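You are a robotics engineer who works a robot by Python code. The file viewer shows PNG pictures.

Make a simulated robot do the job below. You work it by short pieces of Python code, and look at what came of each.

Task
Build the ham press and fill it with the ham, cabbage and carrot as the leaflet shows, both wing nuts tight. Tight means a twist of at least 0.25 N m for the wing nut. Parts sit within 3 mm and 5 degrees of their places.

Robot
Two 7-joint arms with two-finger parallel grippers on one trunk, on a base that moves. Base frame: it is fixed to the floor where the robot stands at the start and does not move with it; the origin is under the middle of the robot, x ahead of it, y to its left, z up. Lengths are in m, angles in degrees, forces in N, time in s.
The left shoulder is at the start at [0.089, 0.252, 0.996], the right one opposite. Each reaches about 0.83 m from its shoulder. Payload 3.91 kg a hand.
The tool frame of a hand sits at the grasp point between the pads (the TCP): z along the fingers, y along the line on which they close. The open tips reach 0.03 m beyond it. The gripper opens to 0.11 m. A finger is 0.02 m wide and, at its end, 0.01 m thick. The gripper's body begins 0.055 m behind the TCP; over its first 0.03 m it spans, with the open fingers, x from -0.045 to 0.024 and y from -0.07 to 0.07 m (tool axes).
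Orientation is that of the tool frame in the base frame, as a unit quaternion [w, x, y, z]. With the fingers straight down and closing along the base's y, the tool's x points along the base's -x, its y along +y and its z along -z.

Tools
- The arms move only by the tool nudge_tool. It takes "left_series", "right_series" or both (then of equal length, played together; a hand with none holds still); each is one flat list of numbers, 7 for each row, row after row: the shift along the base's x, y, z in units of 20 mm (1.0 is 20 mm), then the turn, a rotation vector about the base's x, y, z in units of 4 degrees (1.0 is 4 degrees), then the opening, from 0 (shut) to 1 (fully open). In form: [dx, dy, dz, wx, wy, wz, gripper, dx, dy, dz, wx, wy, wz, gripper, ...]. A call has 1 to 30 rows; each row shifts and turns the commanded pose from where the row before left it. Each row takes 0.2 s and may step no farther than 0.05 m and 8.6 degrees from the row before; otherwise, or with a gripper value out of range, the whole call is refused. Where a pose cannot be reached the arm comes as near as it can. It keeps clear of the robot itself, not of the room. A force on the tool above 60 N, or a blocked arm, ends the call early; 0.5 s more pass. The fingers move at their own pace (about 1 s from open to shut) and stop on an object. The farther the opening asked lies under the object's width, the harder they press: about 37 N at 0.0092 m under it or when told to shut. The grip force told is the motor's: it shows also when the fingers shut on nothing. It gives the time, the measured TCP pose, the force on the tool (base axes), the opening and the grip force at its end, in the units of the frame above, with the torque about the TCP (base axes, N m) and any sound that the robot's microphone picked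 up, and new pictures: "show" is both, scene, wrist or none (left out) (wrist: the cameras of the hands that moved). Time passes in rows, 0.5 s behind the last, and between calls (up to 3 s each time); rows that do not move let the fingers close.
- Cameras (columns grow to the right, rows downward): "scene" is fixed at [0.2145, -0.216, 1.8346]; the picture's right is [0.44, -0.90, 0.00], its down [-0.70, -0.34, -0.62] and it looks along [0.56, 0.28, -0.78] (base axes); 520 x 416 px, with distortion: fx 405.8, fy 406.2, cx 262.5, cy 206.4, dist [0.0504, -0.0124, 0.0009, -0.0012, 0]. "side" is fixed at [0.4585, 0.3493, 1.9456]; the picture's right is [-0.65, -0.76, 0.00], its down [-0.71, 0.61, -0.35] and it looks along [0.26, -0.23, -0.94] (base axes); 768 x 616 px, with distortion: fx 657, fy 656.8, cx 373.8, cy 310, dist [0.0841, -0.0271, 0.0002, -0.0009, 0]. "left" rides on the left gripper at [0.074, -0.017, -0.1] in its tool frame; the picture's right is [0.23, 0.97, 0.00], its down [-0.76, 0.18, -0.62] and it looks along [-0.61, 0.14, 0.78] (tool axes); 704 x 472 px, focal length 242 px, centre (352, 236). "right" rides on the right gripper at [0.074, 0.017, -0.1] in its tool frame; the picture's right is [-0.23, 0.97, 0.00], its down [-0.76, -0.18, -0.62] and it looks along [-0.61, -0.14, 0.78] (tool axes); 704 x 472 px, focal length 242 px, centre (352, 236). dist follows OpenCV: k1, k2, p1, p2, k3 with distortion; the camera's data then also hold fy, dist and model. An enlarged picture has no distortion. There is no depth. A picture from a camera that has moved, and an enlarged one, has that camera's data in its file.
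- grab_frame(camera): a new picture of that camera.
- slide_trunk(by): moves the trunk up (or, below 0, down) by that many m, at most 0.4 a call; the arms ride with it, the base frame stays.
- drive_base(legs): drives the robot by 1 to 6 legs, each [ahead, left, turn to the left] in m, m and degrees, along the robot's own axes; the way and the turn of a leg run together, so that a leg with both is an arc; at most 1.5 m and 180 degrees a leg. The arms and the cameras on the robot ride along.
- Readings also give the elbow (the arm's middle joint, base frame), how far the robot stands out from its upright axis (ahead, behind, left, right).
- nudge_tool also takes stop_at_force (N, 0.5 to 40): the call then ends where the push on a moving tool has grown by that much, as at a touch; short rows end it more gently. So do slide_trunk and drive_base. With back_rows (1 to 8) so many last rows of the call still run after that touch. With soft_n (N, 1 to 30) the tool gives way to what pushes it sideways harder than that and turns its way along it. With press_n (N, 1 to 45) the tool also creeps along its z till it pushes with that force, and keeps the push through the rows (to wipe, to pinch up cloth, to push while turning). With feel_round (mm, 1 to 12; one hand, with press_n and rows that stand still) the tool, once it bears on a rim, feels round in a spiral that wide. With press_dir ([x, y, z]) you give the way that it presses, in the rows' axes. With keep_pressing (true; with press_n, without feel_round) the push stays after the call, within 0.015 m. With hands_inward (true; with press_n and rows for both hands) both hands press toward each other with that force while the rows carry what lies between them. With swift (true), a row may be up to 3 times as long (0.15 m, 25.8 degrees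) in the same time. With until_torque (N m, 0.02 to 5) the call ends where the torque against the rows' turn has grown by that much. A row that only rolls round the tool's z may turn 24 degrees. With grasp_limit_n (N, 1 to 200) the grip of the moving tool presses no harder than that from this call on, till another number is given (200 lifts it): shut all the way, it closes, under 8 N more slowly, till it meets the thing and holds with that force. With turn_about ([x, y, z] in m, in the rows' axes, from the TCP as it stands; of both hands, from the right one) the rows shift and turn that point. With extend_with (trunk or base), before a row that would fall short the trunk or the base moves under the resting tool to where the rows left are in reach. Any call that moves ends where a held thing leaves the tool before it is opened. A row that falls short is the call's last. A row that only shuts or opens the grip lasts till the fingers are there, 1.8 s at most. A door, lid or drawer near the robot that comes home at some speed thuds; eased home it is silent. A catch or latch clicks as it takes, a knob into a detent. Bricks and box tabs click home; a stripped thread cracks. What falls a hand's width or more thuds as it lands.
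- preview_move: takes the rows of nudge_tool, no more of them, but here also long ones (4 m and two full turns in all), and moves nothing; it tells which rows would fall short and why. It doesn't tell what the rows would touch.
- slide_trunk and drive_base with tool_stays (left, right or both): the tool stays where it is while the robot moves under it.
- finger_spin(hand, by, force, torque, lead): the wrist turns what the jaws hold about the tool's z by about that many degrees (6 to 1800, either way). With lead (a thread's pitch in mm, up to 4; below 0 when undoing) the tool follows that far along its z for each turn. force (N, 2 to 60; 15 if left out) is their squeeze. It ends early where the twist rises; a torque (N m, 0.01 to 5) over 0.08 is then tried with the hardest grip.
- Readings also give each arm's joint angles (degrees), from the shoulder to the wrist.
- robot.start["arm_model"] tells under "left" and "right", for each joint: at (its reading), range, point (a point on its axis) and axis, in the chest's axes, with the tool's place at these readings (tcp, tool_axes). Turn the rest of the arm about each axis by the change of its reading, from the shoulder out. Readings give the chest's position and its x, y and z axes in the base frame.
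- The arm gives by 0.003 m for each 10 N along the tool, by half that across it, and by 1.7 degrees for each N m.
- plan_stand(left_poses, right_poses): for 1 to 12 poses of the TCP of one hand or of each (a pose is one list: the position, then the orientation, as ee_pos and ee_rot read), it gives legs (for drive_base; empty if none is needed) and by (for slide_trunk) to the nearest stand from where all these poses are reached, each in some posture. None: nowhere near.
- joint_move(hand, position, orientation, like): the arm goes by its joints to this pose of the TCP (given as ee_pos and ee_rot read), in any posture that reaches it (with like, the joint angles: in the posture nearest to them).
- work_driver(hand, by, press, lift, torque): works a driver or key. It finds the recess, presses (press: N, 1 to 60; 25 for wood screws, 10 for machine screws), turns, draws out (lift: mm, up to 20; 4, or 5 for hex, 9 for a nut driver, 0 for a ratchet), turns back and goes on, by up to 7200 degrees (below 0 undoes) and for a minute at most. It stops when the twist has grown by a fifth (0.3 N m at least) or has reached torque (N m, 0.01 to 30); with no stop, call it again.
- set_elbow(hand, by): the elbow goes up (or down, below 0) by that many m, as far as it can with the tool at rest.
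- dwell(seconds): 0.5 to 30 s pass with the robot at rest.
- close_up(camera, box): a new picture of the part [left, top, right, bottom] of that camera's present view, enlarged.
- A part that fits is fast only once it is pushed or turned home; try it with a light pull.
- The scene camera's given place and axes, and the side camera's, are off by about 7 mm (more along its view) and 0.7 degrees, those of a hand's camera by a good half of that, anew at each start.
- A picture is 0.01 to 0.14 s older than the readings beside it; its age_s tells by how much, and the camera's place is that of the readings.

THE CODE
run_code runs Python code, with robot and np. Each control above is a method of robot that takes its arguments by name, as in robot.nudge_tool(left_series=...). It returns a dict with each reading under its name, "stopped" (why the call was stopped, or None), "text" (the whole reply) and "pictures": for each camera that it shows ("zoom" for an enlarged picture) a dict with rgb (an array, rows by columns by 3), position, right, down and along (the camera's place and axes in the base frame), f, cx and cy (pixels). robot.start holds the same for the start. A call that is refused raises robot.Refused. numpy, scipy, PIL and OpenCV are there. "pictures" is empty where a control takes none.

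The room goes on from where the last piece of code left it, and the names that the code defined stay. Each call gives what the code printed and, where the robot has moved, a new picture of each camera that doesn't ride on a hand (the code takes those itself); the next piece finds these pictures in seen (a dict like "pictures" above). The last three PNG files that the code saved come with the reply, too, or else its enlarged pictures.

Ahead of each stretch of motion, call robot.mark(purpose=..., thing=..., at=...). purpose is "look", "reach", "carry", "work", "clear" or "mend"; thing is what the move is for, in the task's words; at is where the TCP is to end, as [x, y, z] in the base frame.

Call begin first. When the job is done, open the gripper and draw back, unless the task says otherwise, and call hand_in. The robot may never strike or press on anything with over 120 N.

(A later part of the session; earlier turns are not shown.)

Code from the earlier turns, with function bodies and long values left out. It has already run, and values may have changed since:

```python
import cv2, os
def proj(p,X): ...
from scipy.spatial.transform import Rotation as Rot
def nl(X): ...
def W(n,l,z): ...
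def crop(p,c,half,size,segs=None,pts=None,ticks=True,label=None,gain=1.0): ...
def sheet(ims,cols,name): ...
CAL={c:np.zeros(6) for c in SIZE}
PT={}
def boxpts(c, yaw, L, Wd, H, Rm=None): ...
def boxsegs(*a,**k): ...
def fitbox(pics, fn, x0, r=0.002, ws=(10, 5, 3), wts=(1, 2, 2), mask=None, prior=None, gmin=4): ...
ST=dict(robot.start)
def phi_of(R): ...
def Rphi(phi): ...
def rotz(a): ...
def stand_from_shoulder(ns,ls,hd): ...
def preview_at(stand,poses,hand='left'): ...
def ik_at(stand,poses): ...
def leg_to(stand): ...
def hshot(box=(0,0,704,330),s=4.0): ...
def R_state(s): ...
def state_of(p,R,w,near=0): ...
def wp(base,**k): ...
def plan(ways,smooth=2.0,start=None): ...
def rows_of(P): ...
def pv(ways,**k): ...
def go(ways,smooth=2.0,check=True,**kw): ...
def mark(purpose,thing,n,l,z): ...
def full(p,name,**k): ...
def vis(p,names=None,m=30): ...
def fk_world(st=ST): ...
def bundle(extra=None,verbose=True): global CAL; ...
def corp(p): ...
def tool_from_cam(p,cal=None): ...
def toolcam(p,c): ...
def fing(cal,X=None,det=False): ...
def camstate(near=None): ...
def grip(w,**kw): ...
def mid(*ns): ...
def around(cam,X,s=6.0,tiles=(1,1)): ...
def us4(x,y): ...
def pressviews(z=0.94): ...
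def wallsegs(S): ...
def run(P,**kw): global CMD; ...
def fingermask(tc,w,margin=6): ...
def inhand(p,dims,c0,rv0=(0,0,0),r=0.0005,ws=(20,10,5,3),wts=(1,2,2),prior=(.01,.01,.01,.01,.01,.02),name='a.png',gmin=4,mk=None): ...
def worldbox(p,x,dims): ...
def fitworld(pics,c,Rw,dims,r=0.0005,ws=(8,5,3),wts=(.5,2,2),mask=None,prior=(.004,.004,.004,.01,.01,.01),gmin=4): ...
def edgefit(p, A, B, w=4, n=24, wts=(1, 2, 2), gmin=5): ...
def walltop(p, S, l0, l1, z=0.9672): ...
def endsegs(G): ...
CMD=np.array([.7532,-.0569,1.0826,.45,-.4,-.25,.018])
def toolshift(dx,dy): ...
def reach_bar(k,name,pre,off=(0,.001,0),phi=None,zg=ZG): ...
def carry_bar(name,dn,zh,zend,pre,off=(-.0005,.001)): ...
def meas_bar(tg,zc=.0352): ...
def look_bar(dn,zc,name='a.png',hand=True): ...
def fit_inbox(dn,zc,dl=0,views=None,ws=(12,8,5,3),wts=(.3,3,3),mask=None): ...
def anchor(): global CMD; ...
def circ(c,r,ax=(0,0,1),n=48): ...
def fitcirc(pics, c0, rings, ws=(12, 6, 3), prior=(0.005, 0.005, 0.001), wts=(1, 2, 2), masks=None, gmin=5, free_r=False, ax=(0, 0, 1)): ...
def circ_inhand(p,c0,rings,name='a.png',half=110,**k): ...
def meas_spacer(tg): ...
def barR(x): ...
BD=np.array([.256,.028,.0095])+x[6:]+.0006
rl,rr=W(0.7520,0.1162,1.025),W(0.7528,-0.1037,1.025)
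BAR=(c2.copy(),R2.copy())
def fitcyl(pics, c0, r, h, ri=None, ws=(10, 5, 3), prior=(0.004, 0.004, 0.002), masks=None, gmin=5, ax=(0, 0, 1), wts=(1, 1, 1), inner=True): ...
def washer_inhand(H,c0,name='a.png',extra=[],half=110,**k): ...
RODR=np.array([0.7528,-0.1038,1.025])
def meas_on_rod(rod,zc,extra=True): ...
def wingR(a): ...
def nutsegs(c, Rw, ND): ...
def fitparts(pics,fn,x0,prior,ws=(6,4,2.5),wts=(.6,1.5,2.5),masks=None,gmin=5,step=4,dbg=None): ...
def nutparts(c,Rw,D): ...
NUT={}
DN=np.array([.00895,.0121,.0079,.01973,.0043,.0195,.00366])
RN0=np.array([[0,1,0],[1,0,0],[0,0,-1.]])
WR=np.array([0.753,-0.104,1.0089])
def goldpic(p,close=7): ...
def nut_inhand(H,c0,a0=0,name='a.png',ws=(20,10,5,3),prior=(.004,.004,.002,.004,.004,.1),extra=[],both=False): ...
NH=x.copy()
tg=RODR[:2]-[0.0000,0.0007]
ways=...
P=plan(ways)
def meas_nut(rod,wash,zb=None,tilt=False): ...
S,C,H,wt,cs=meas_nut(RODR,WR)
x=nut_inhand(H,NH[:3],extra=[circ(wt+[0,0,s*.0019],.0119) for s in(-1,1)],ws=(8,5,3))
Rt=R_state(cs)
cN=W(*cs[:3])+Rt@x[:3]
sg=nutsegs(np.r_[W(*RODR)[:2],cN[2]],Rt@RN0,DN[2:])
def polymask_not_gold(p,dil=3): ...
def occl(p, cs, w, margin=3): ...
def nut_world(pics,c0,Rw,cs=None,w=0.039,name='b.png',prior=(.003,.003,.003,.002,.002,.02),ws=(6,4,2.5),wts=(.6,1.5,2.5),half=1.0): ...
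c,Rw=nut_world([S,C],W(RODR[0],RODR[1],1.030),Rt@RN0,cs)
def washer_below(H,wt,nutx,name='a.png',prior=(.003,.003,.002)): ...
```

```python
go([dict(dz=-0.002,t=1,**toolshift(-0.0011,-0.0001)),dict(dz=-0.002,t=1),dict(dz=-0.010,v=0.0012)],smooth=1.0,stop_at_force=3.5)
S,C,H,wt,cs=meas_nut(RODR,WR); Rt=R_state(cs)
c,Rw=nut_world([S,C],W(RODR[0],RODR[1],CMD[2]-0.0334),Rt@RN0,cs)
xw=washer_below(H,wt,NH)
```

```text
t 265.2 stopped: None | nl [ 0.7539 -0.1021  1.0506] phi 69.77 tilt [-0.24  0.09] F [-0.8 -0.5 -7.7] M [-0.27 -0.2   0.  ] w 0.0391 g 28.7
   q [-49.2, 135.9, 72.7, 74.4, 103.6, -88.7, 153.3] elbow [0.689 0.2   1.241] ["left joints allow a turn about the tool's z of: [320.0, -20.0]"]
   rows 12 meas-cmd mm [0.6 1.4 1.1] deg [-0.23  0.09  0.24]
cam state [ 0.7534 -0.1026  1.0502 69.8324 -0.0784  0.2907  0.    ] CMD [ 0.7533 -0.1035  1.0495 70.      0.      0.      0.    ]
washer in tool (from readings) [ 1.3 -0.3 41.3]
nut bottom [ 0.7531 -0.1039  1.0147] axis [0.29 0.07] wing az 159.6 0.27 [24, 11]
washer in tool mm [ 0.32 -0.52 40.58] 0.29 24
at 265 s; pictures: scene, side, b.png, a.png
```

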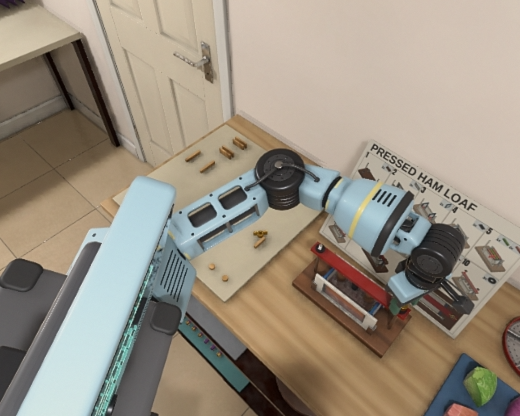

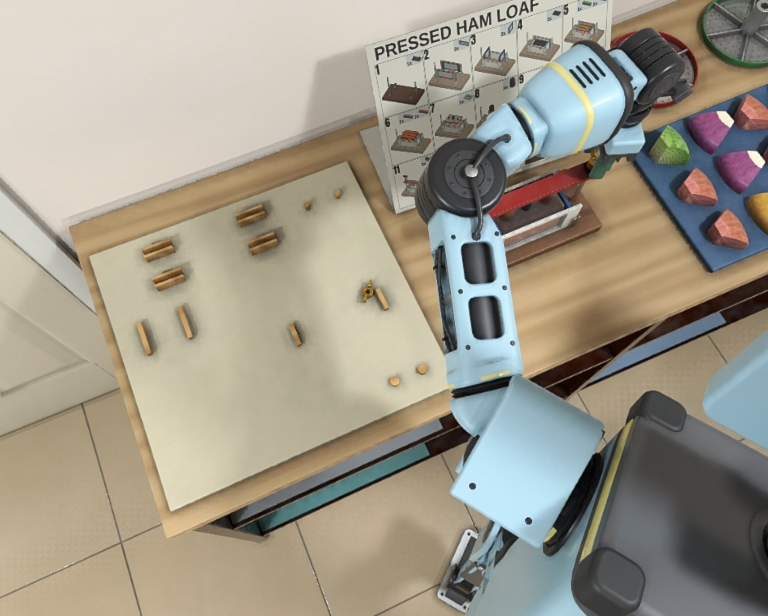

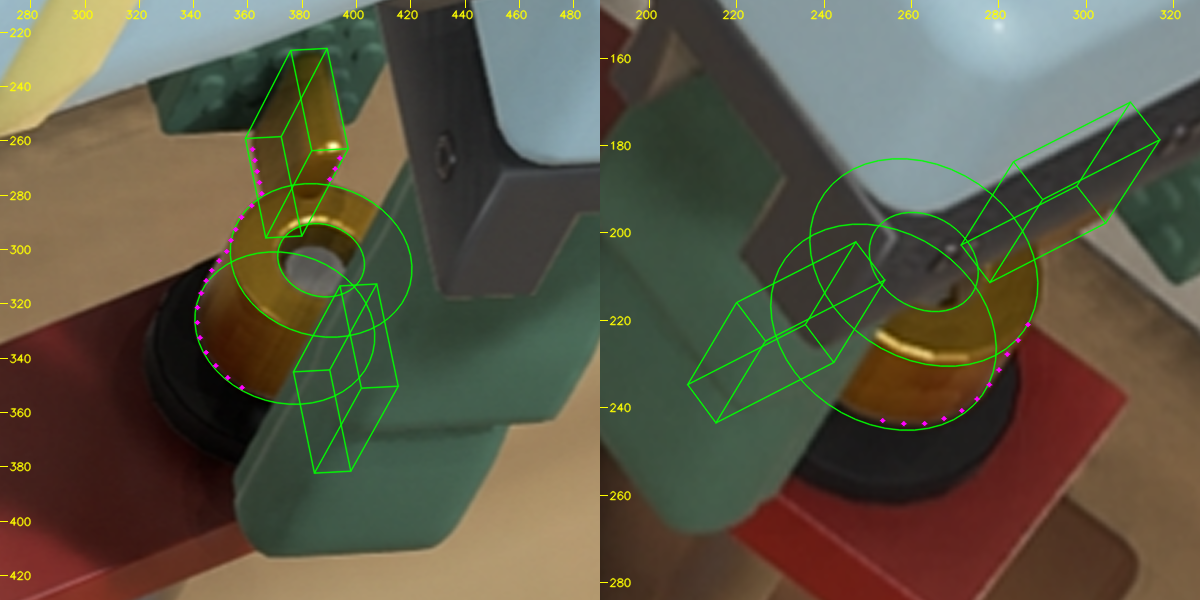

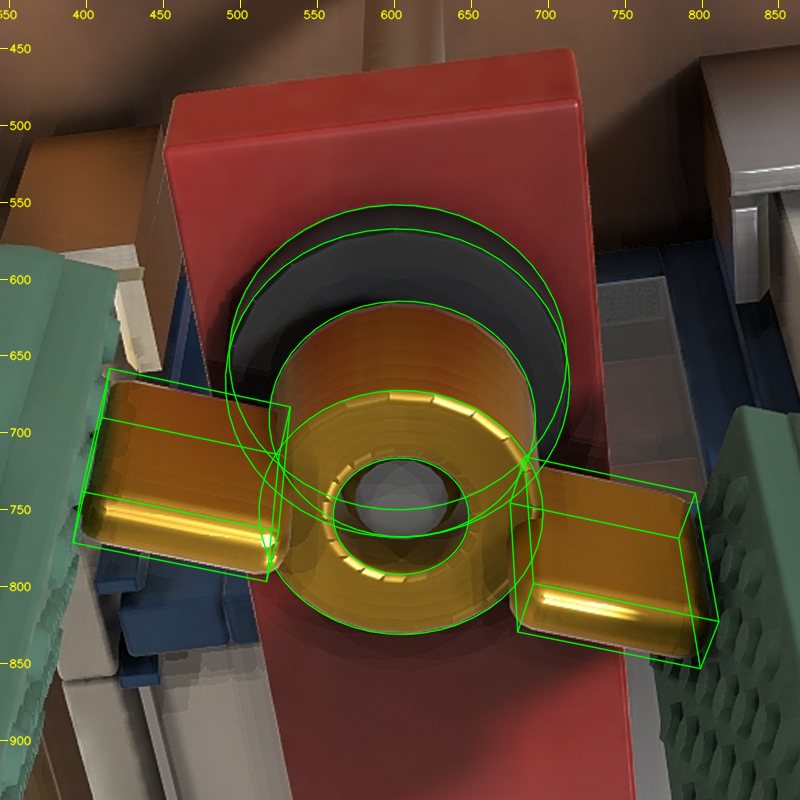

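```python
NUTLOG=[(CMD[3],nl(c)[2])]
mark('work','wing nut',RODR[0],RODR[1],1.0445)
PITCH=0.00125
def turn(dphi,om=23.5,pre=None,follow=True,**kw):
    ways=([dict(t=1,**pre)] if pre else [])
    P=plan(ways,0.0001)[[0,-1]] if pre else np.array([CMD])
    Q=plan([dict(dphi=dphi,dz=PITCH*dphi/360 if follow else 0,om=om)],1.0,start=P[-1])
    P=np.r_[P,Q[1:]]
    t=robot.preview_move(left_series=rows_of(P))['text']
    if 'every row is in reach' not in t: raise RuntimeError(t)
    return run(P,**kw)
try:
    r=turn(-305,pre=dict(dz=-0.0018),until_torque=0.15)
    print(r['text'])
except robot.Refused as e: print('refused',e)
S,C,H,wt,cs=meas_nut(RODR,WR); Rt=R_state(cs)
c,Rw=nut_world([S,C],W(RODR[0],RODR[1],1.0137),Rt@RN0,cs)
xw=washer_below(H,wt,NH)
```

```text
t 268.6 stopped: None | nl [ 0.7526 -0.1018  1.0478] phi 124.77 tilt [-0.25 -0.03] F [-1.3 -2.1  2.5] M [-0.02  0.04  0.05] w 0.039 g 28.2
   q [-50.9, 135.1, 76.6, 75.0, 101.3, -90.5, -151.1] elbow [0.692 0.201 1.232] ["left joints allow a turn about the tool's z of: [20.0, -330.0]"]
   rows 15 meas-cmd mm [-0.7  1.7  1.2] deg [-0.23 -0.03  0.25]
clock: 268.6
left_ee_pos: [0.6888, -0.3198, 1.0478]
left_ee_rot: [0.001, 0.807, -0.591, -0.002]
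left_wrist_force: [-1.9, -1.6, 2.5]
left_moment: [-0.01, 0.05, 0.05]
left_gripper_width: 0.039
left_grasp_force: 28.2
left_joint angles: [-50.9, 135.1, 76.6, 75.0, 101.3, -90.5, -151.1]
left_elbow: [0.7211, -0.0123, 1.2323]
right_ee_pos: [0.2539, -0.2912, 1.1835]
right_ee_rot: [0.002, 0.59, 0.807, 0.001]
right_wrist_force: [-0.7, 0.0, 0.3]
right_moment: [0.02, 0.0, 0.02]
right_gripper_width: 0.1101
right_grasp_force: 0.0
right_joint angles: [147.6, 22.4, -96.2, 98.1, -58.1, 92.6, -105.2]
right_elbow: [-0.055, -0.2793, 1.3429]
left joints allow a turn about the tool's z of: [20.0, -330.0]
trunk travel left (down, up): [-0.431, 0.083]
robot x, y, heading: [0.1865, 0.1363, -72.4]
stands out: [0.688, 0.28, 0.538, 0.415]
chest position: [0.1949, 0.1019, 1.1761]
chest axes: [[0.277, -0.873, -0.4013], [0.9532, 0.3023, 0.0004], [0.121, -0.3826, 0.9159]]
cam state [   0.7536   -0.1034    1.0493 -235.1956   -0.0914    0.0693    0.    ] CMD [   0.7533   -0.1035    1.0466 -235.        0.        0.        0.    ]
washer in tool (from readings) [ 0.1  0.7 40.4]
nut bottom [ 0.753  -0.1038  1.0138] axis [0.07 0.08] wing az -145.1 0.26 [60, 12]
washer in tool mm [ 0.43 -0.2  39.87] 0.27 23
at 269 s; pictures: scene, side, b.png, a.png
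```

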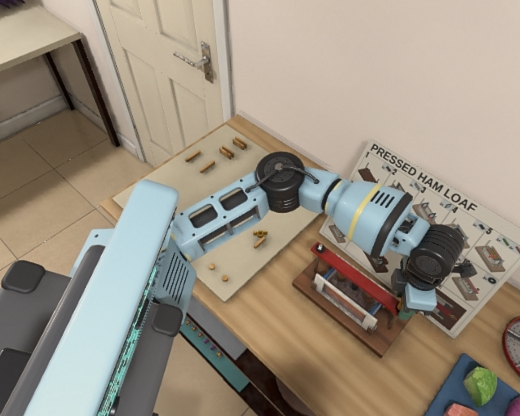

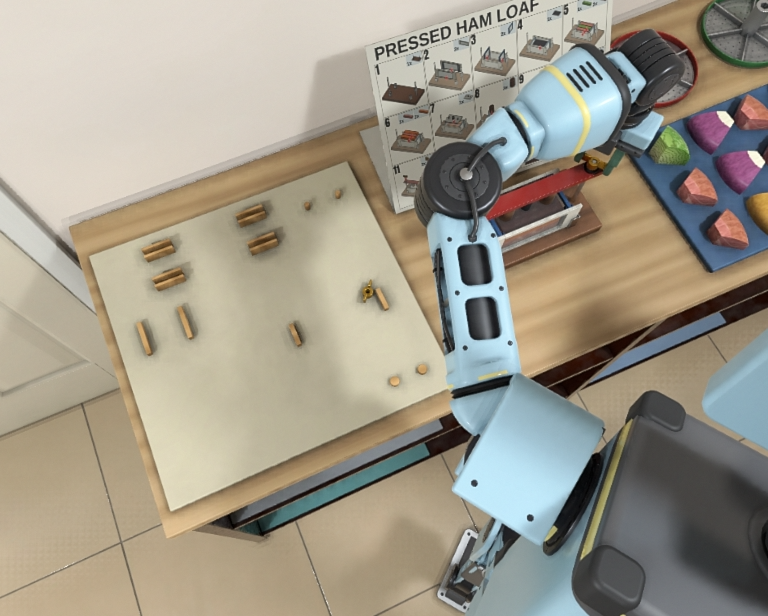

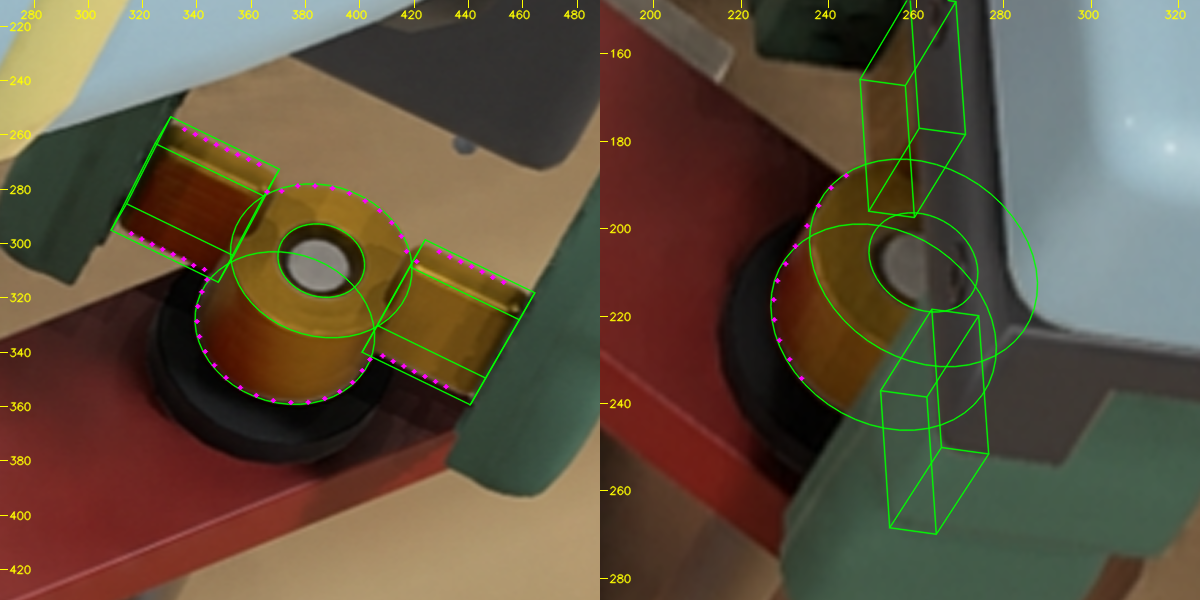

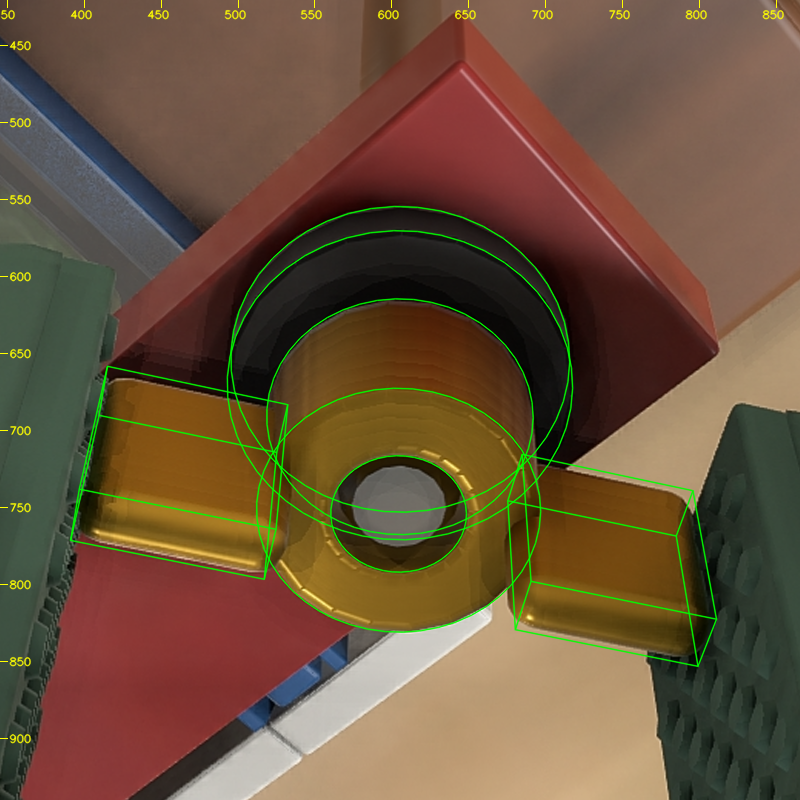

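```python
def stroke_rows(start,back=180,fwd=180,shift=None,wopen=0.048,om=23.5):
    s=np.array(start); P=[s]; P.append(wp(s,w=wopen))
    P+=list(plan([dict(dphi=back,om=om,**(shift or {}))],1.0,start=P[-1])[1:])
    P.append(wp(P[-1],w=0.0))
    if fwd: P+=list(plan([dict(dphi=-fwd,dz=-PITCH*fwd/360,om=om)],1.0,start=P[-1])[1:])
    return np.array(P)
TURNED=305
for i in range(3):
    P=stroke_rows(CMD,shift=dict(dn=-0.0002,dl=-0.0003) if i==0 else None)
    if i==0:
        t=robot.preview_move(left_series=rows_of(P))['text']; assert 'every row is in reach' in t,t
    r=run(P); TURNED+=180
    S=around('side',W(*RODR)); C=around('scene',W(*RODR)); cs=camstate()
    c,Rw=nut_world([S,C],W(RODR[0],RODR[1],1.0147-PITCH*TURNED/360),R_state(cs)@RN0,cs,prior=(.0004,.0004,.003,.002,.002,.1))
    if r['stopped'] or abs(ST['left_moment'][2])>0.14 or abs(ST['left_gripper_width']-0.039)>0.002: break
print(TURNED)
```

```text
t 273.8 stopped: None | nl [ 0.7524 -0.1036  1.0461] phi 125.02 tilt [-0.15 -0.07] F [ 1.4 -3.9  0.5] M [-0.03  0.01  0.02] w 0.039 g 28.0
   q [-52.3, 135.2, 77.9, 74.8, 100.4, -90.7, -150.8] elbow [0.693 0.2   1.225] ["left joints allow a turn about the tool's z of: [20.0, -330.0]"]
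   rows 20 meas-cmd mm [-0.7  0.2  0.1] deg [ 0.02 -0.07  0.15]
nut bottom [ 0.753  -0.1038  1.0132] axis [0.15 0.05] wing az -145.5 0.28 [61, 13]
t 279.2 stopped: None | nl [ 0.7526 -0.1029  1.0458] phi 124.86 tilt [0.04 0.11] F [ 0.2 -4.2  1.2] M [ 0.11 -0.01  0.04] w 0.039 g 29.4
   q [-53.1, 135.2, 78.7, 74.7, 99.7, -91.0, -150.9] elbow [0.693 0.198 1.226] ["left joints allow a turn about the tool's z of: [20.0, -330.0]"]
   rows 20 meas-cmd mm [-0.5  0.9  0.4] deg [-0.14  0.11 -0.04]
nut bottom [ 0.753  -0.1038  1.0126] axis [ 0.01 -0.08] wing az -145.9 0.28 [60, 12]
t 284.9 stopped: None | nl [ 0.7533 -0.1023  1.0449] phi 125.02 tilt [-0.25 -0.03] F [-0.3 -5.3  0.5] M [ 0.05 -0.03  0.01] w 0.039 g 27.9
   q [-52.8, 135.2, 77.8, 74.7, 100.3, -90.4, -151.0] elbow [0.691 0.198 1.227] ["left joints allow a turn about the tool's z of: [20.0, -330.0]"]
   rows 20 meas-cmd mm [0.3 1.5 0.1] deg [ 0.02 -0.03  0.25]
nut bottom [ 0.753  -0.1038  1.0119] axis [0.15 0.01] wing az -146.3 0.27 [59, 13]
845
at 285 s; pictures: scene, side, b.png
```

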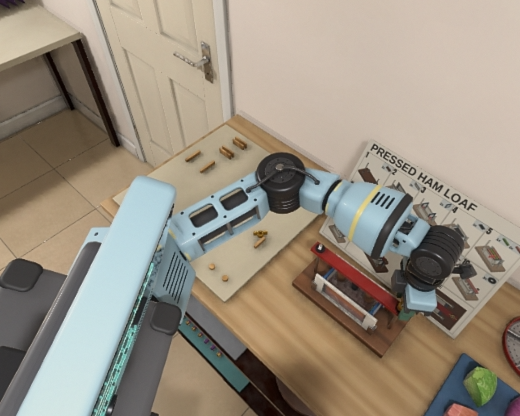

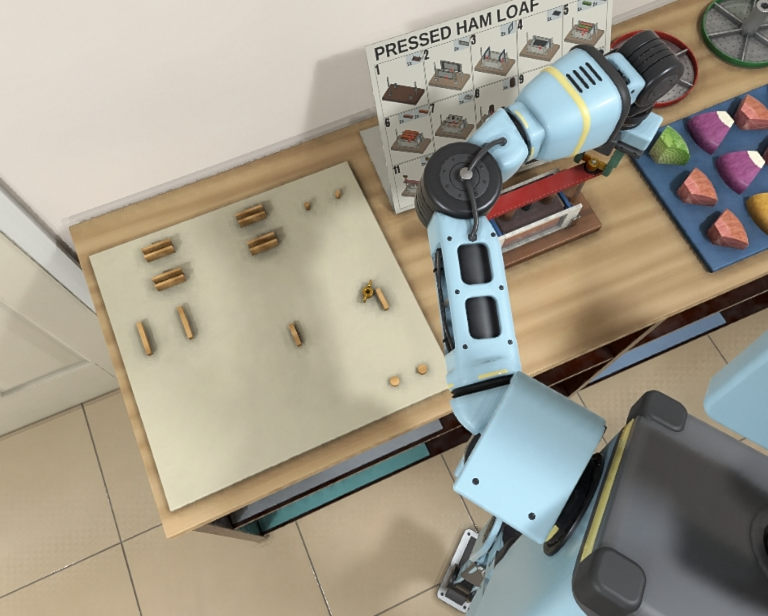

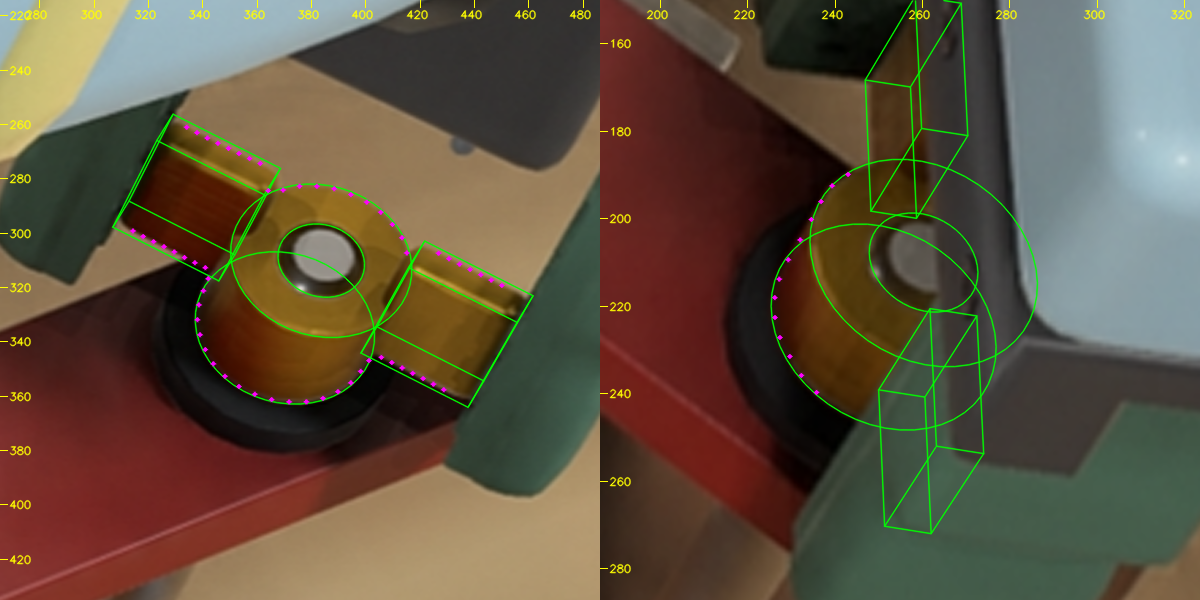

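```python
def barcheck(name='a.png',show=True):
    Sl,Sr,Cl,Cr=around('side',rl),around('side',rr),around('scene',rl),around('scene',rr); cs=camstate()
    ms=[occl(p,cs,ST['left_gripper_width'],6) for p in(Sl,Cl,Sr,Cr)]
    c2,R2=fitworld([Sl,Cl,Sr,Cr],BAR[0],BAR[1],BD,r=.0003,ws=(5,3,2),mask=lambda ip,X,q: not ms[ip][int(q[1]),int(q[0])])
    print('   bar top at holes L,R',[nl(c2+R2@np.array([s*.11,0,-.005])) for s in(1,-1)])
    sg=boxsegs(BAR[0],0,*BD,Rm=BAR[1])
    if show: sheet([crop(p,proj(p,X-[0,0,.012]),h,450,segs=sg) for p,X,h in[(Sl,rl,110),(Sr,rr,110),(Cl,rl,75),(Cr,rr,75)]],2,name)
    return Sl,Sr,Cl,Cr,cs
_=barcheck(show=False)
run(stroke_rows(CMD,fwd=0,shift=dict(dl=-0.0004)))
p0=CMD[3]; r=turn(-180,om=20,until_torque=0.12); TURNED+=p0-CMD[3]
Sl,Sr,Cl,Cr,cs=barcheck()
c,Rw=nut_world([Sr,Cr],W(RODR[0],RODR[1],1.0147-PITCH*TURNED/360),R_state(cs)@RN0,cs,prior=(.0004,.0004,.003,.002,.002,.1),name=None); print(TURNED)
```

```text
world: centre [0.7523 0.006  1.0029] shift mm [-0.5 -0.6  1.3] phi,tn,tl [-90.06  -0.16  -0.01] res 0.17 73
   bar top at holes L,R [array([0.7524, 0.116 , 1.0076]), array([ 0.7522, -0.104 ,  1.0082])]
t 288.4 stopped: None | nl [ 0.7529 -0.102   1.0451] phi -54.98 tilt [ 0.11 -0.04] F [-1.8 -2.4  1.9] M [ 0.01 -0.01  0.  ] w 0.039 g 28.2
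   q [-46.6, 136.4, 67.8, 75.0, 105.9, -86.1, 28.4] elbow [0.688 0.199 1.25 ] ["left joints allow a turn about the tool's z of: [200.0, -150.0]"]
   rows 11 meas-cmd mm [-0.1  2.2  0.3] deg [ 0.02 -0.04 -0.11]
t 290.7 stopped: None | nl [ 0.753  -0.1019  1.0444] phi 124.86 tilt [-0.25 -0.03] F [-2.  -2.1  1.2] M [-0.03 -0.01  0.09] w 0.039 g 28.4
   q [-52.1, 135.2, 76.9, 74.8, 100.9, -90.0, -151.1] elbow [0.692 0.199 1.229] ["left joints allow a turn about the tool's z of: [20.0, -330.0]"]
   rows 10 meas-cmd mm [-0.1  2.3  0.3] deg [-0.14 -0.03  0.25]
world: centre [0.7524 0.0062 1.0026] shift mm [-0.3 -0.3  1. ] phi,tn,tl [-90.15  -0.32  -0.02] res 0.15 73
   bar top at holes L,R [array([0.7527, 0.1162, 1.007 ]), array([ 0.7522, -0.1038,  1.0082])]
nut bottom [ 0.753  -0.1038  1.0113] axis [0.19 0.19] wing az -146.3 0.39 [61, 13]
1025.0
at 291 s; pictures: scene, side, a.png
```

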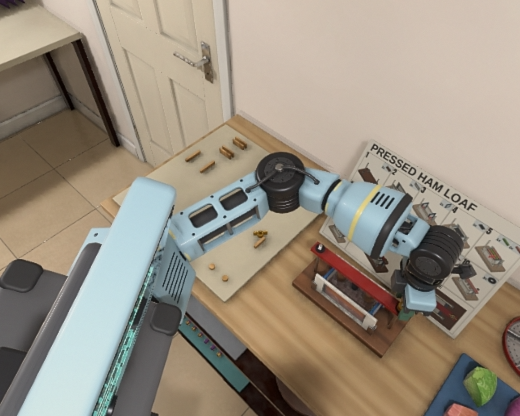

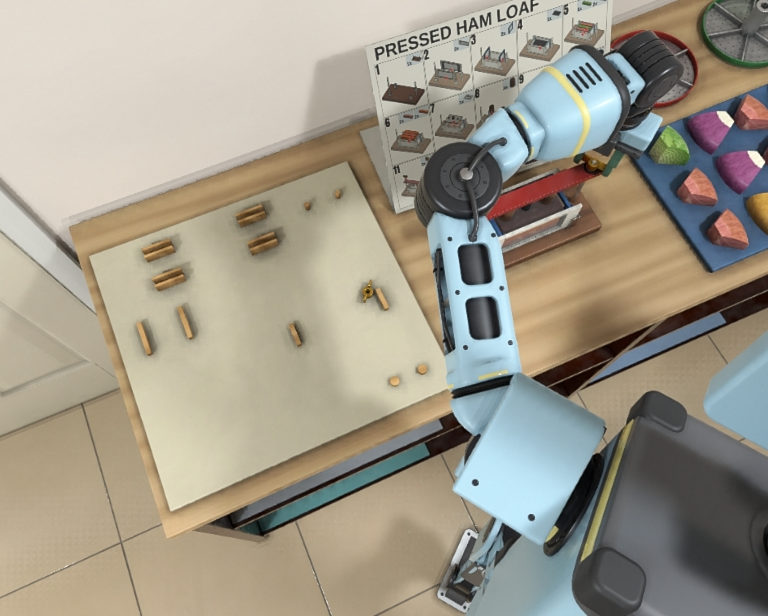

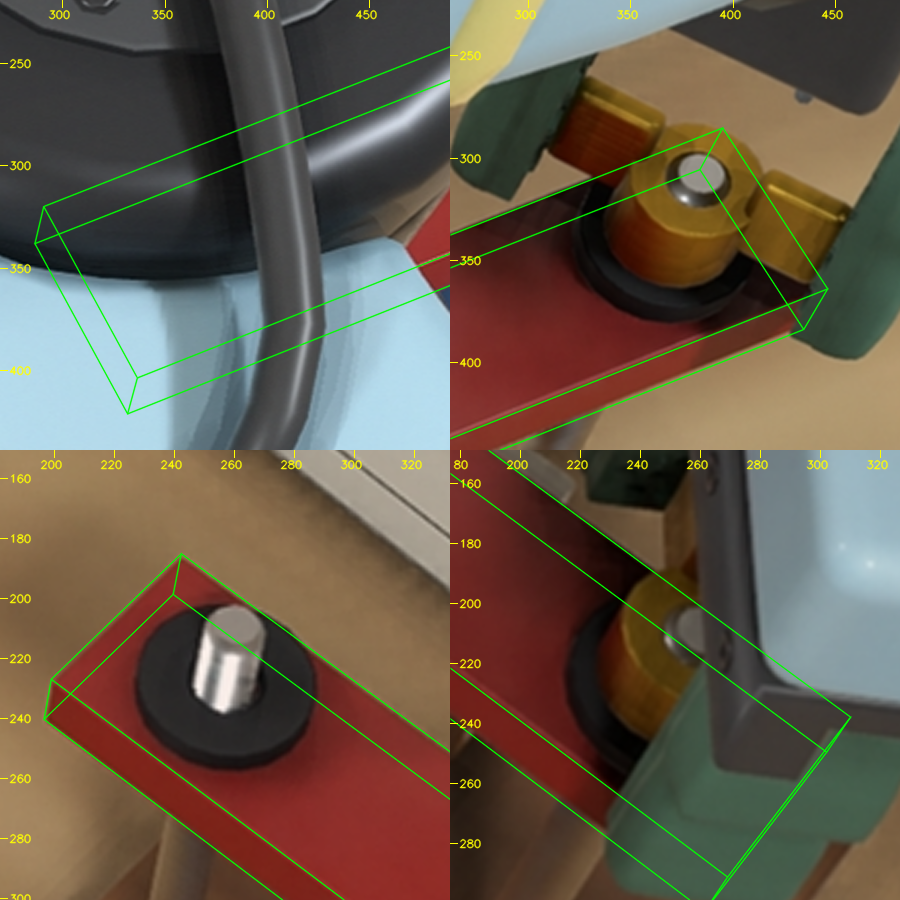

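```python
def end_dz(side=1):
    X=rl if side>0 else rr; C=around('scene',X); d=np.array(BD)-.0006
    fn=lambda x: boxpts(BAR[0]+np.array([0,0,x[0]]),0,*d,Rm=BAR[1])
    x,e,k=fitbox([C],fn,np.zeros(1),.0003,(5,3,2),(.5,2,2),mask=lambda ip,X,q: side*(nl(X)[1]-.006)>0.085)
    print('   bar end',side,'dz mm %.2f'%(x[0]*1e3),round(e,2),k); return x[0]
e0=end_dz(1)
run(stroke_rows(CMD,fwd=0,shift=dict(dn=-0.0002,dl=-0.0002)))
p0=CMD[3]; r=turn(-130,om=10,until_torque=0.15); TURNED+=p0-CMD[3]; print(r['text'].split('\n')[0:1],TURNED)
e1=end_dz(1)
Sl,Sr,Cl,Cr,cs=barcheck()
c,Rw=nut_world([Sr,Cr],W(RODR[0],RODR[1],1.0147-PITCH*TURNED/360),R_state(cs)@RN0,cs,prior=(.0004,.0004,.003,.002,.002,.1),name=None); print(TURNED,cs)
```

```text
bar end 1 dz mm -0.61 0.23 11
t 294.0 stopped: None | nl [ 0.7531 -0.1028  1.0441] phi -54.98 tilt [ 0.11 -0.04] F [-1.5 -1.4 -0.7] M [ 0.01 -0.04  0.06] w 0.039 g 28.4
   q [-47.2, 136.6, 67.0, 74.9, 106.0, -85.2, 28.4] elbow [0.688 0.199 1.253] ["left joints allow a turn about the tool's z of: [200.0, -150.0]"]
   rows 11 meas-cmd mm [ 0.2  1.6 -0. ] deg [ 0.02 -0.04 -0.11]
t 297.1 stopped: None | nl [ 0.7531 -0.1026  1.0437] phi 175.30 tilt [-0.09 -0.24] F [-0.3 -4.7  0.6] M [0.01 0.03 0.02] w 0.039 g 28.4
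   q [-51.9, 135.3, 75.2, 75.0, 101.4, -88.7, -100.7] elbow [0.694 0.2   1.232] ["left joints allow a turn about the tool's z of: [70.0, -280.0]"]
   rows 14 meas-cmd mm [0.2 1.8 0. ] deg [ 0.3  -0.24  0.09]
['clock: 297.1'] 1155.0
   bar end 1 dz mm -0.56 0.21 11
world: centre [0.7531 0.0066 1.0013] shift mm [ 0.3  0.  -0.3] phi,tn,tl [-90.05  -0.08   0.  ] res 0.14 79
   bar top at holes L,R [array([0.7532, 0.1166, 1.0062]), array([ 0.753 , -0.1034,  1.0065])]
nut bottom [ 0.7531 -0.1038  1.0107] axis [-0.08  0.18] wing az -96.0 0.1 [29, 34]
1155.0 [   0.7537   -0.1045    1.0444 -184.8092   -0.1762   -0.0814    0.    ]
at 297 s; pictures: scene, side, a.png
```

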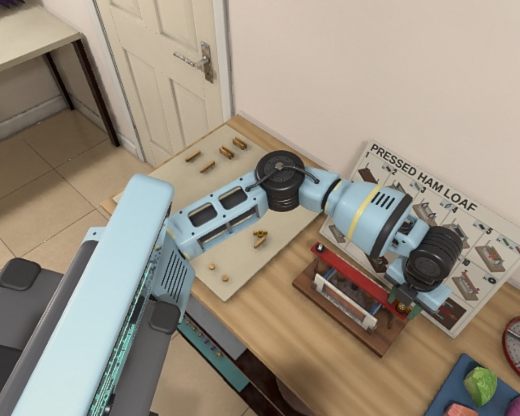

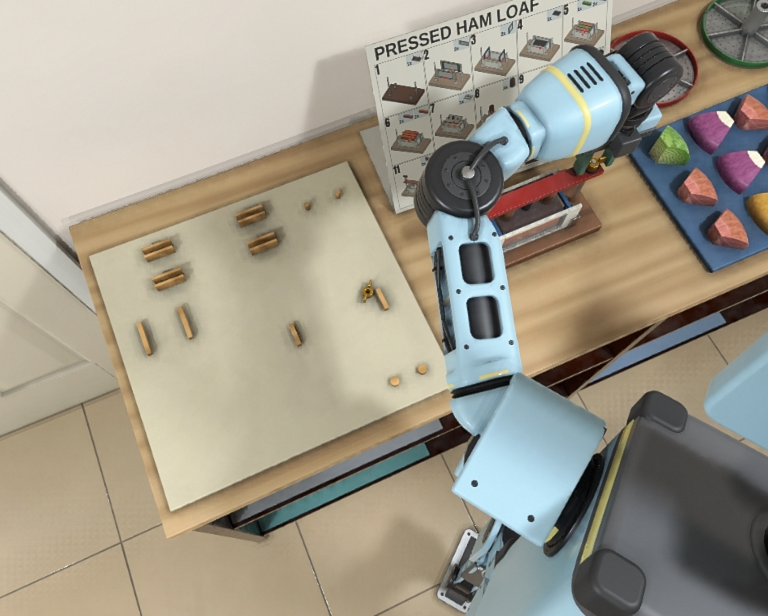

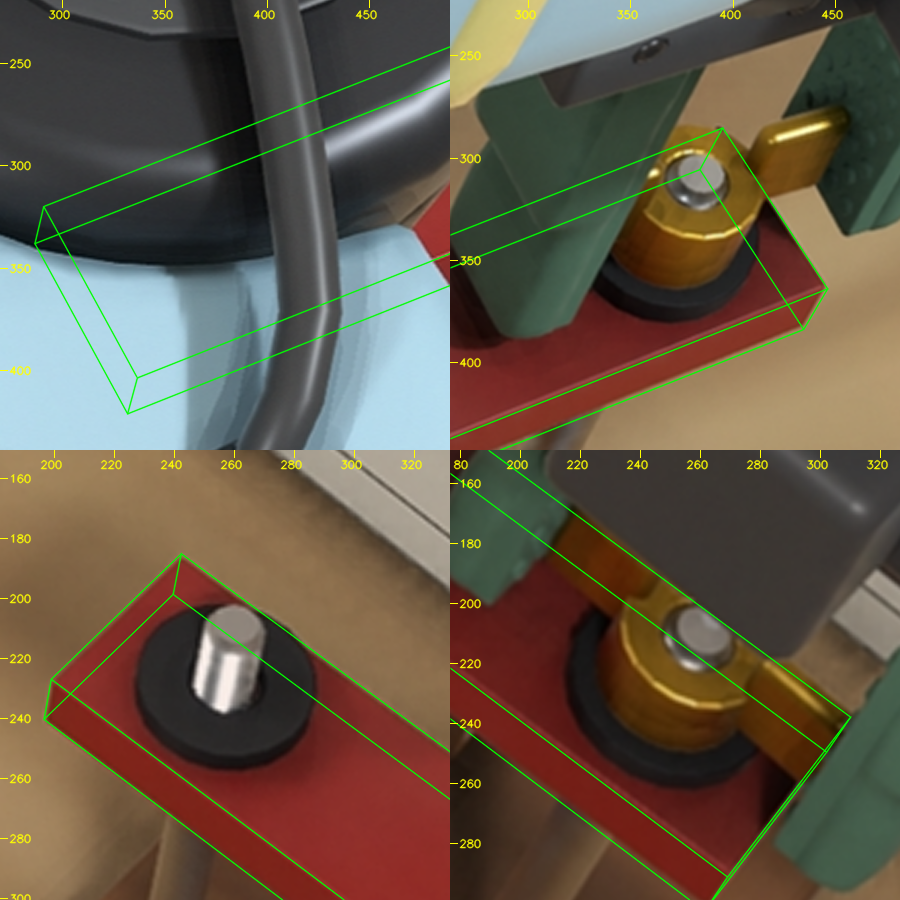

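```python
p0=CMD[3]; r=turn(-60,om=8,until_torque=0.15); TURNED+=p0-CMD[3]; print(TURNED)
e1=end_dz(1)
Sl,Sr,Cl,Cr,cs=barcheck()
c,Rw=nut_world([Sr,Cr],W(RODR[0],RODR[1],1.0147-PITCH*TURNED/360),R_state(cs)@RN0,cs,prior=(.0004,.0004,.003,.002,.002,.1),name=None); print(TURNED,cs)
```

```text
t 299.4 stopped: None | nl [ 0.7522 -0.1033  1.043 ] phi 114.90 tilt [-0.26 -0.01] F [-2.1 -2.2  0.2] M [-0.05 -0.01  0.07] w 0.039 g 28.6
   q [-53.7, 135.1, 78.4, 74.8, 99.8, -90.3, -161.0] elbow [0.695 0.2   1.225] ["left joints allow a turn about the tool's z of: [10.0, -340.0]"]
   rows 9 meas-cmd mm [-0.7  1.1 -0.5] deg [-0.1  -0.01  0.26]
1215.0
   bar end 1 dz mm -0.54 0.23 11
world: centre [0.7526 0.0061 1.0022] shift mm [-0.2 -0.4  0.6] phi,tn,tl [-89.97   0.04  -0.03] res 0.15 78
   bar top at holes L,R [array([0.7526, 0.1161, 1.0073]), array([ 0.7527, -0.1039,  1.0072])]
nut bottom [ 0.753  -0.1037  1.0107] axis [0.1  0.05] wing az -156.6 0.36 [53, 0]
1215.0 [   0.7528   -0.1036    1.0424 -245.269    -0.0632    0.099     0.    ]
at 299 s; pictures: scene, side, a.png
```

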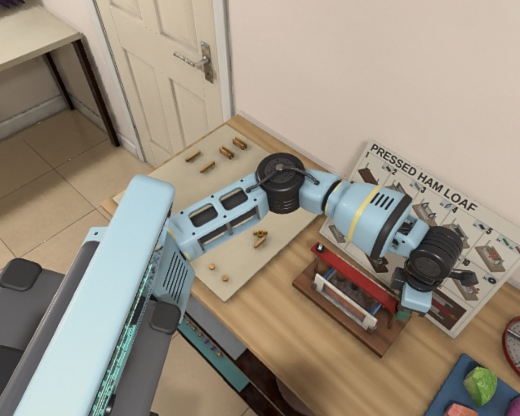

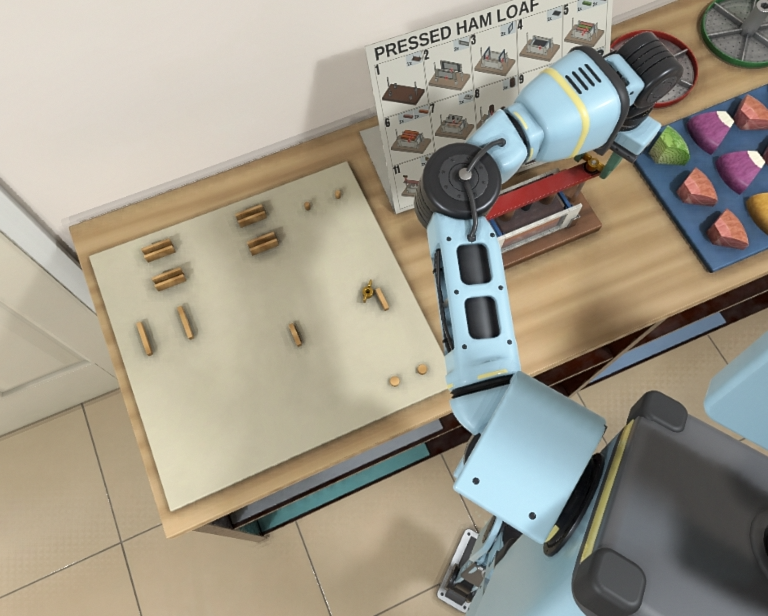

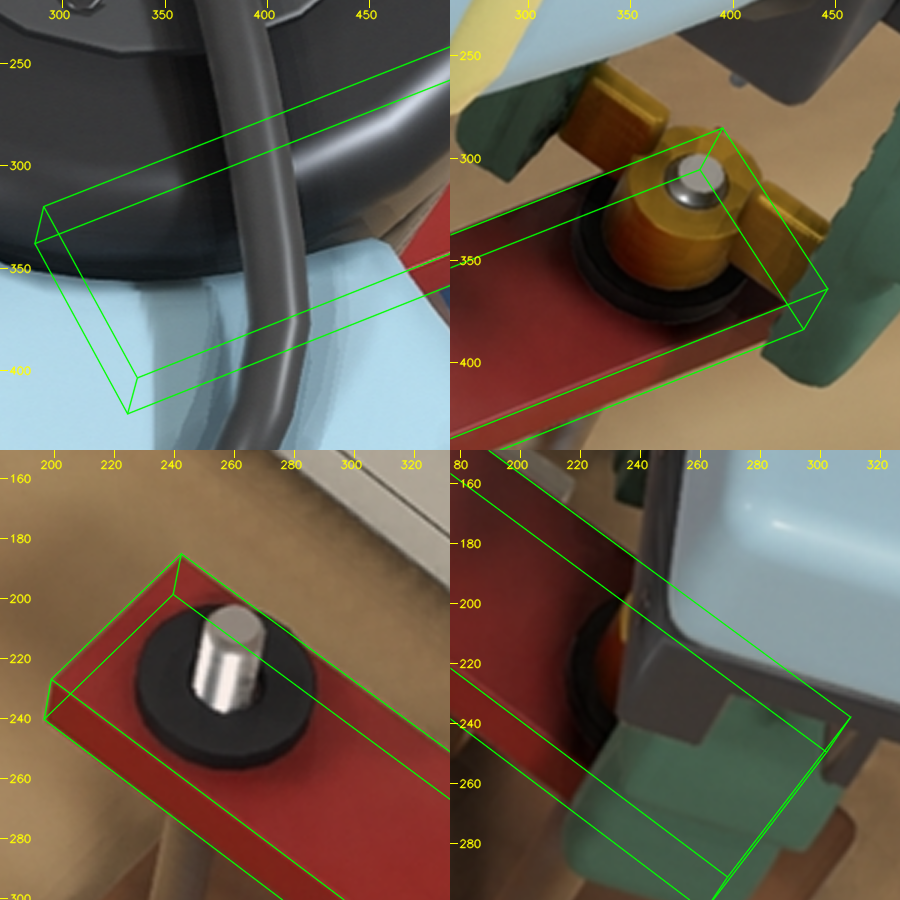

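```python
run(stroke_rows(CMD,fwd=0,shift=dict(dn=-0.0002,dl=-0.0002)))
p0=CMD[3]; r=turn(-100,om=6,until_torque=0.15); TURNED+=p0-CMD[3]; print(r['text']); print(TURNED)
e1=end_dz(1)
Sl,Sr,Cl,Cr,cs=barcheck()
c,Rw=nut_world([Sr,Cr],W(RODR[0],RODR[1],1.0147-PITCH*TURNED/360),R_state(cs)@RN0,cs,prior=(.0004,.0004,.003,.002,.002,.1),name=None); print(TURNED,cs)
```

```text
t 302.7 stopped: None | nl [ 0.7524 -0.101   1.043 ] phi -64.77 tilt [ 0.31 -0.14] F [-1.  -3.  -0.1] M [ 0.02 -0.03  0.01] w 0.039 g 28.5
   q [-46.2, 136.3, 67.1, 75.5, 106.1, -85.6, 18.7] elbow [0.691 0.201 1.25 ] ["left joints allow a turn about the tool's z of: [190.0, -160.0]"]
   rows 11 meas-cmd mm [-0.2  3.6 -0.5] deg [ 0.23 -0.14 -0.31]
t 306.6 stopped: None | nl [ 0.7528 -0.1027  1.0437] phi -164.86 tilt [-0.05 -0.25] F [ 1.1 -2.2  0. ] M [ 0.02 -0.02  0.02] w 0.039 g 28.7
   q [-51.4, 135.4, 74.2, 75.0, 102.0, -88.3, -81.0] elbow [0.69  0.202 1.238] ["left joints allow a turn about the tool's z of: [90.0, -260.0]"]
   rows 18 meas-cmd mm [0.2 1.9 0.6] deg [ 0.14 -0.25  0.05]
clock: 306.6
left_ee_pos: [0.6888, -0.3207, 1.0437]
left_ee_rot: [0.002, 1.0, -0.018, -0.001]
left_wrist_force: [0.4, -2.4, 0.0]
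left_moment: [0.01, -0.02, 0.02]
left_gripper_width: 0.039
left_grasp_force: 28.7
left_joint angles: [-51.4, 135.4, 74.2, 75.0, 102.0, -88.3, -81.0]
left_elbow: [0.7189, -0.0114, 1.2375]
right_ee_pos: [0.2564, -0.29, 1.1842]
right_ee_rot: [0.002, 0.59, 0.807, 0.001]
right_wrist_force: [-0.2, 0.6, -0.5]
right_moment: [0.01, -0.02, 0.0]
right_gripper_width: 0.1101
right_grasp_force: 0.1
right_joint angles: [145.2, 22.6, -95.3, 98.4, -59.6, 92.8, -104.7]
right_elbow: [-0.0524, -0.282, 1.3446]
left joints allow a turn about the tool's z of: [90.0, -260.0]
trunk travel left (down, up): [-0.432, 0.082]
robot x, y, heading: [0.1866, 0.1363, -72.4]
stands out: [0.649, 0.28, 0.538, 0.414]
chest position: [0.1961, 0.1023, 1.1819]
chest axes: [[0.2783, -0.8779, -0.3897], [0.9532, 0.3023, -0.0002], [0.1179, -0.3714, 0.921]]
1315.0
   bar end 1 dz mm -0.58 0.23 11
world: centre [0.753  0.0066 1.0013] shift mm [ 0.2  0.1 -0.3] phi,tn,tl [-89.74  -0.03  -0.03] res 0.13 79
   bar top at holes L,R [array([0.7525, 0.1166, 1.0063]), array([ 0.7535, -0.1033,  1.0064])]
nut bottom [ 0.7531 -0.1038  1.0103] axis [-0.01  0.17] wing az -77.2 0.24 [15, 40]
1315.0 [   0.755    -0.1036    1.0439 -164.8716   -0.174    -0.0134    0.    ]
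at 307 s; pictures: scene, side, a.png
```

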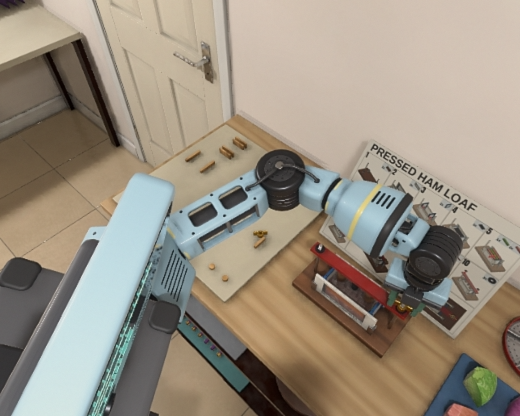

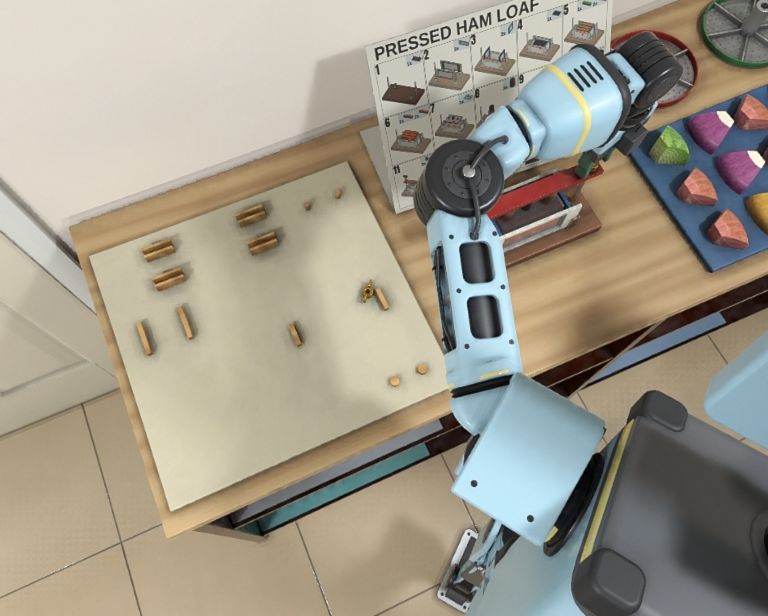

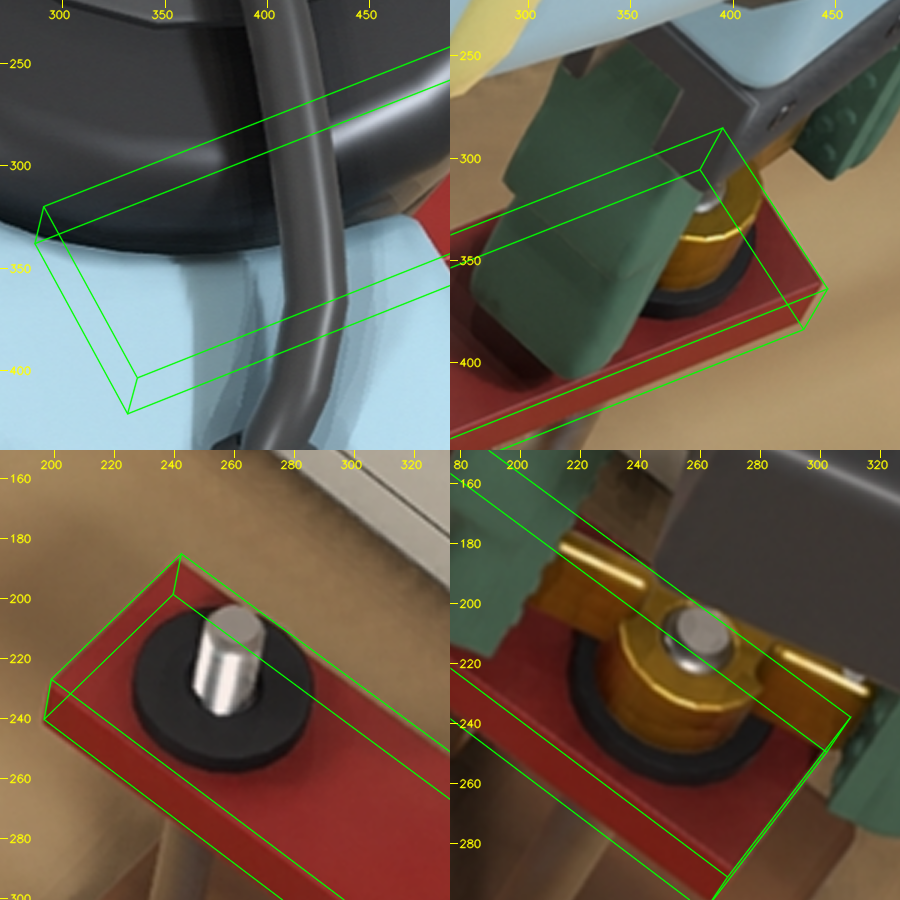

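```python
RIGHT_STATE=CMD.copy(); RIGHT_TURNED=TURNED
mark('clear','wing nut',CMD[0],CMD[1],1.09)
grip(0.049)
p,a,_=NUT['nut2']; mark('reach','wing nut',p[0],p[1],0.9245)
ways=[dict(z=1.075,v=0.03),dict(z=1.098,dl=0.025,dphi=12,om=17),dict(n=0.745,l=0.20,z=1.09,phi=-15,w=0.052,om=17,v=0.04),dict(n=p[0],l=p[1]-0.006,z=1.01,phi=a+90,om=17),dict(n=p[0],l=p[1]-0.0008,z=0.962,v=0.035),dict(z=0.9245,v=0.018)]
try: go(ways,smooth=2.0)
except robot.Refused as e:
    print('refused',e); raise
H=hshot(box=(250,100,460,290),s=6)
x=nut_inhand(H,[0,0,.0345],both=True)
Sl,Sr,Cl,Cr,cs=barcheck(name='b.png')
```

```text
t 307.1 stopped: None | nl [ 0.7519 -0.1014  1.0441] phi -164.98 tilt [-0.05 -0.25] F [-0.3  0.5  0.7] M [0.   0.02 0.  ] w 0.0489 g 0.1
   q [-51.4, 135.4, 74.3, 75.1, 102.0, -88.4, -81.1] elbow [0.69  0.202 1.238] ["left joints allow a turn about the tool's z of: [90.0, -260.0]"]
   rows 1 meas-cmd mm [-0.8  3.2  1. ] deg [ 0.02 -0.25  0.05]
refused row 3 steps farther than a row can; nothing moved
Traceback (most recent call last):
  File "code134", line 6, in <module>
    try: go(ways,smooth=2.0)
         ~~^^^^^^^^^^^^^^^^^
  File "code29", line 52, in go
    return run(P,**kw)
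  File "code48", line 5, in run
    r=upd(robot.nudge_tool(left_series=rows_of(P),**kw)); m=state_of(*cur(),P[-1][6],P[-1][3])
          ~~~~~~~~~~~~~~~~^^^^^^^^^^^^^^^^^^^^^^^^^^^^^
Refused: row 3 steps farther than a row can; nothing moved
at 307 s; pictures: scene, side
```

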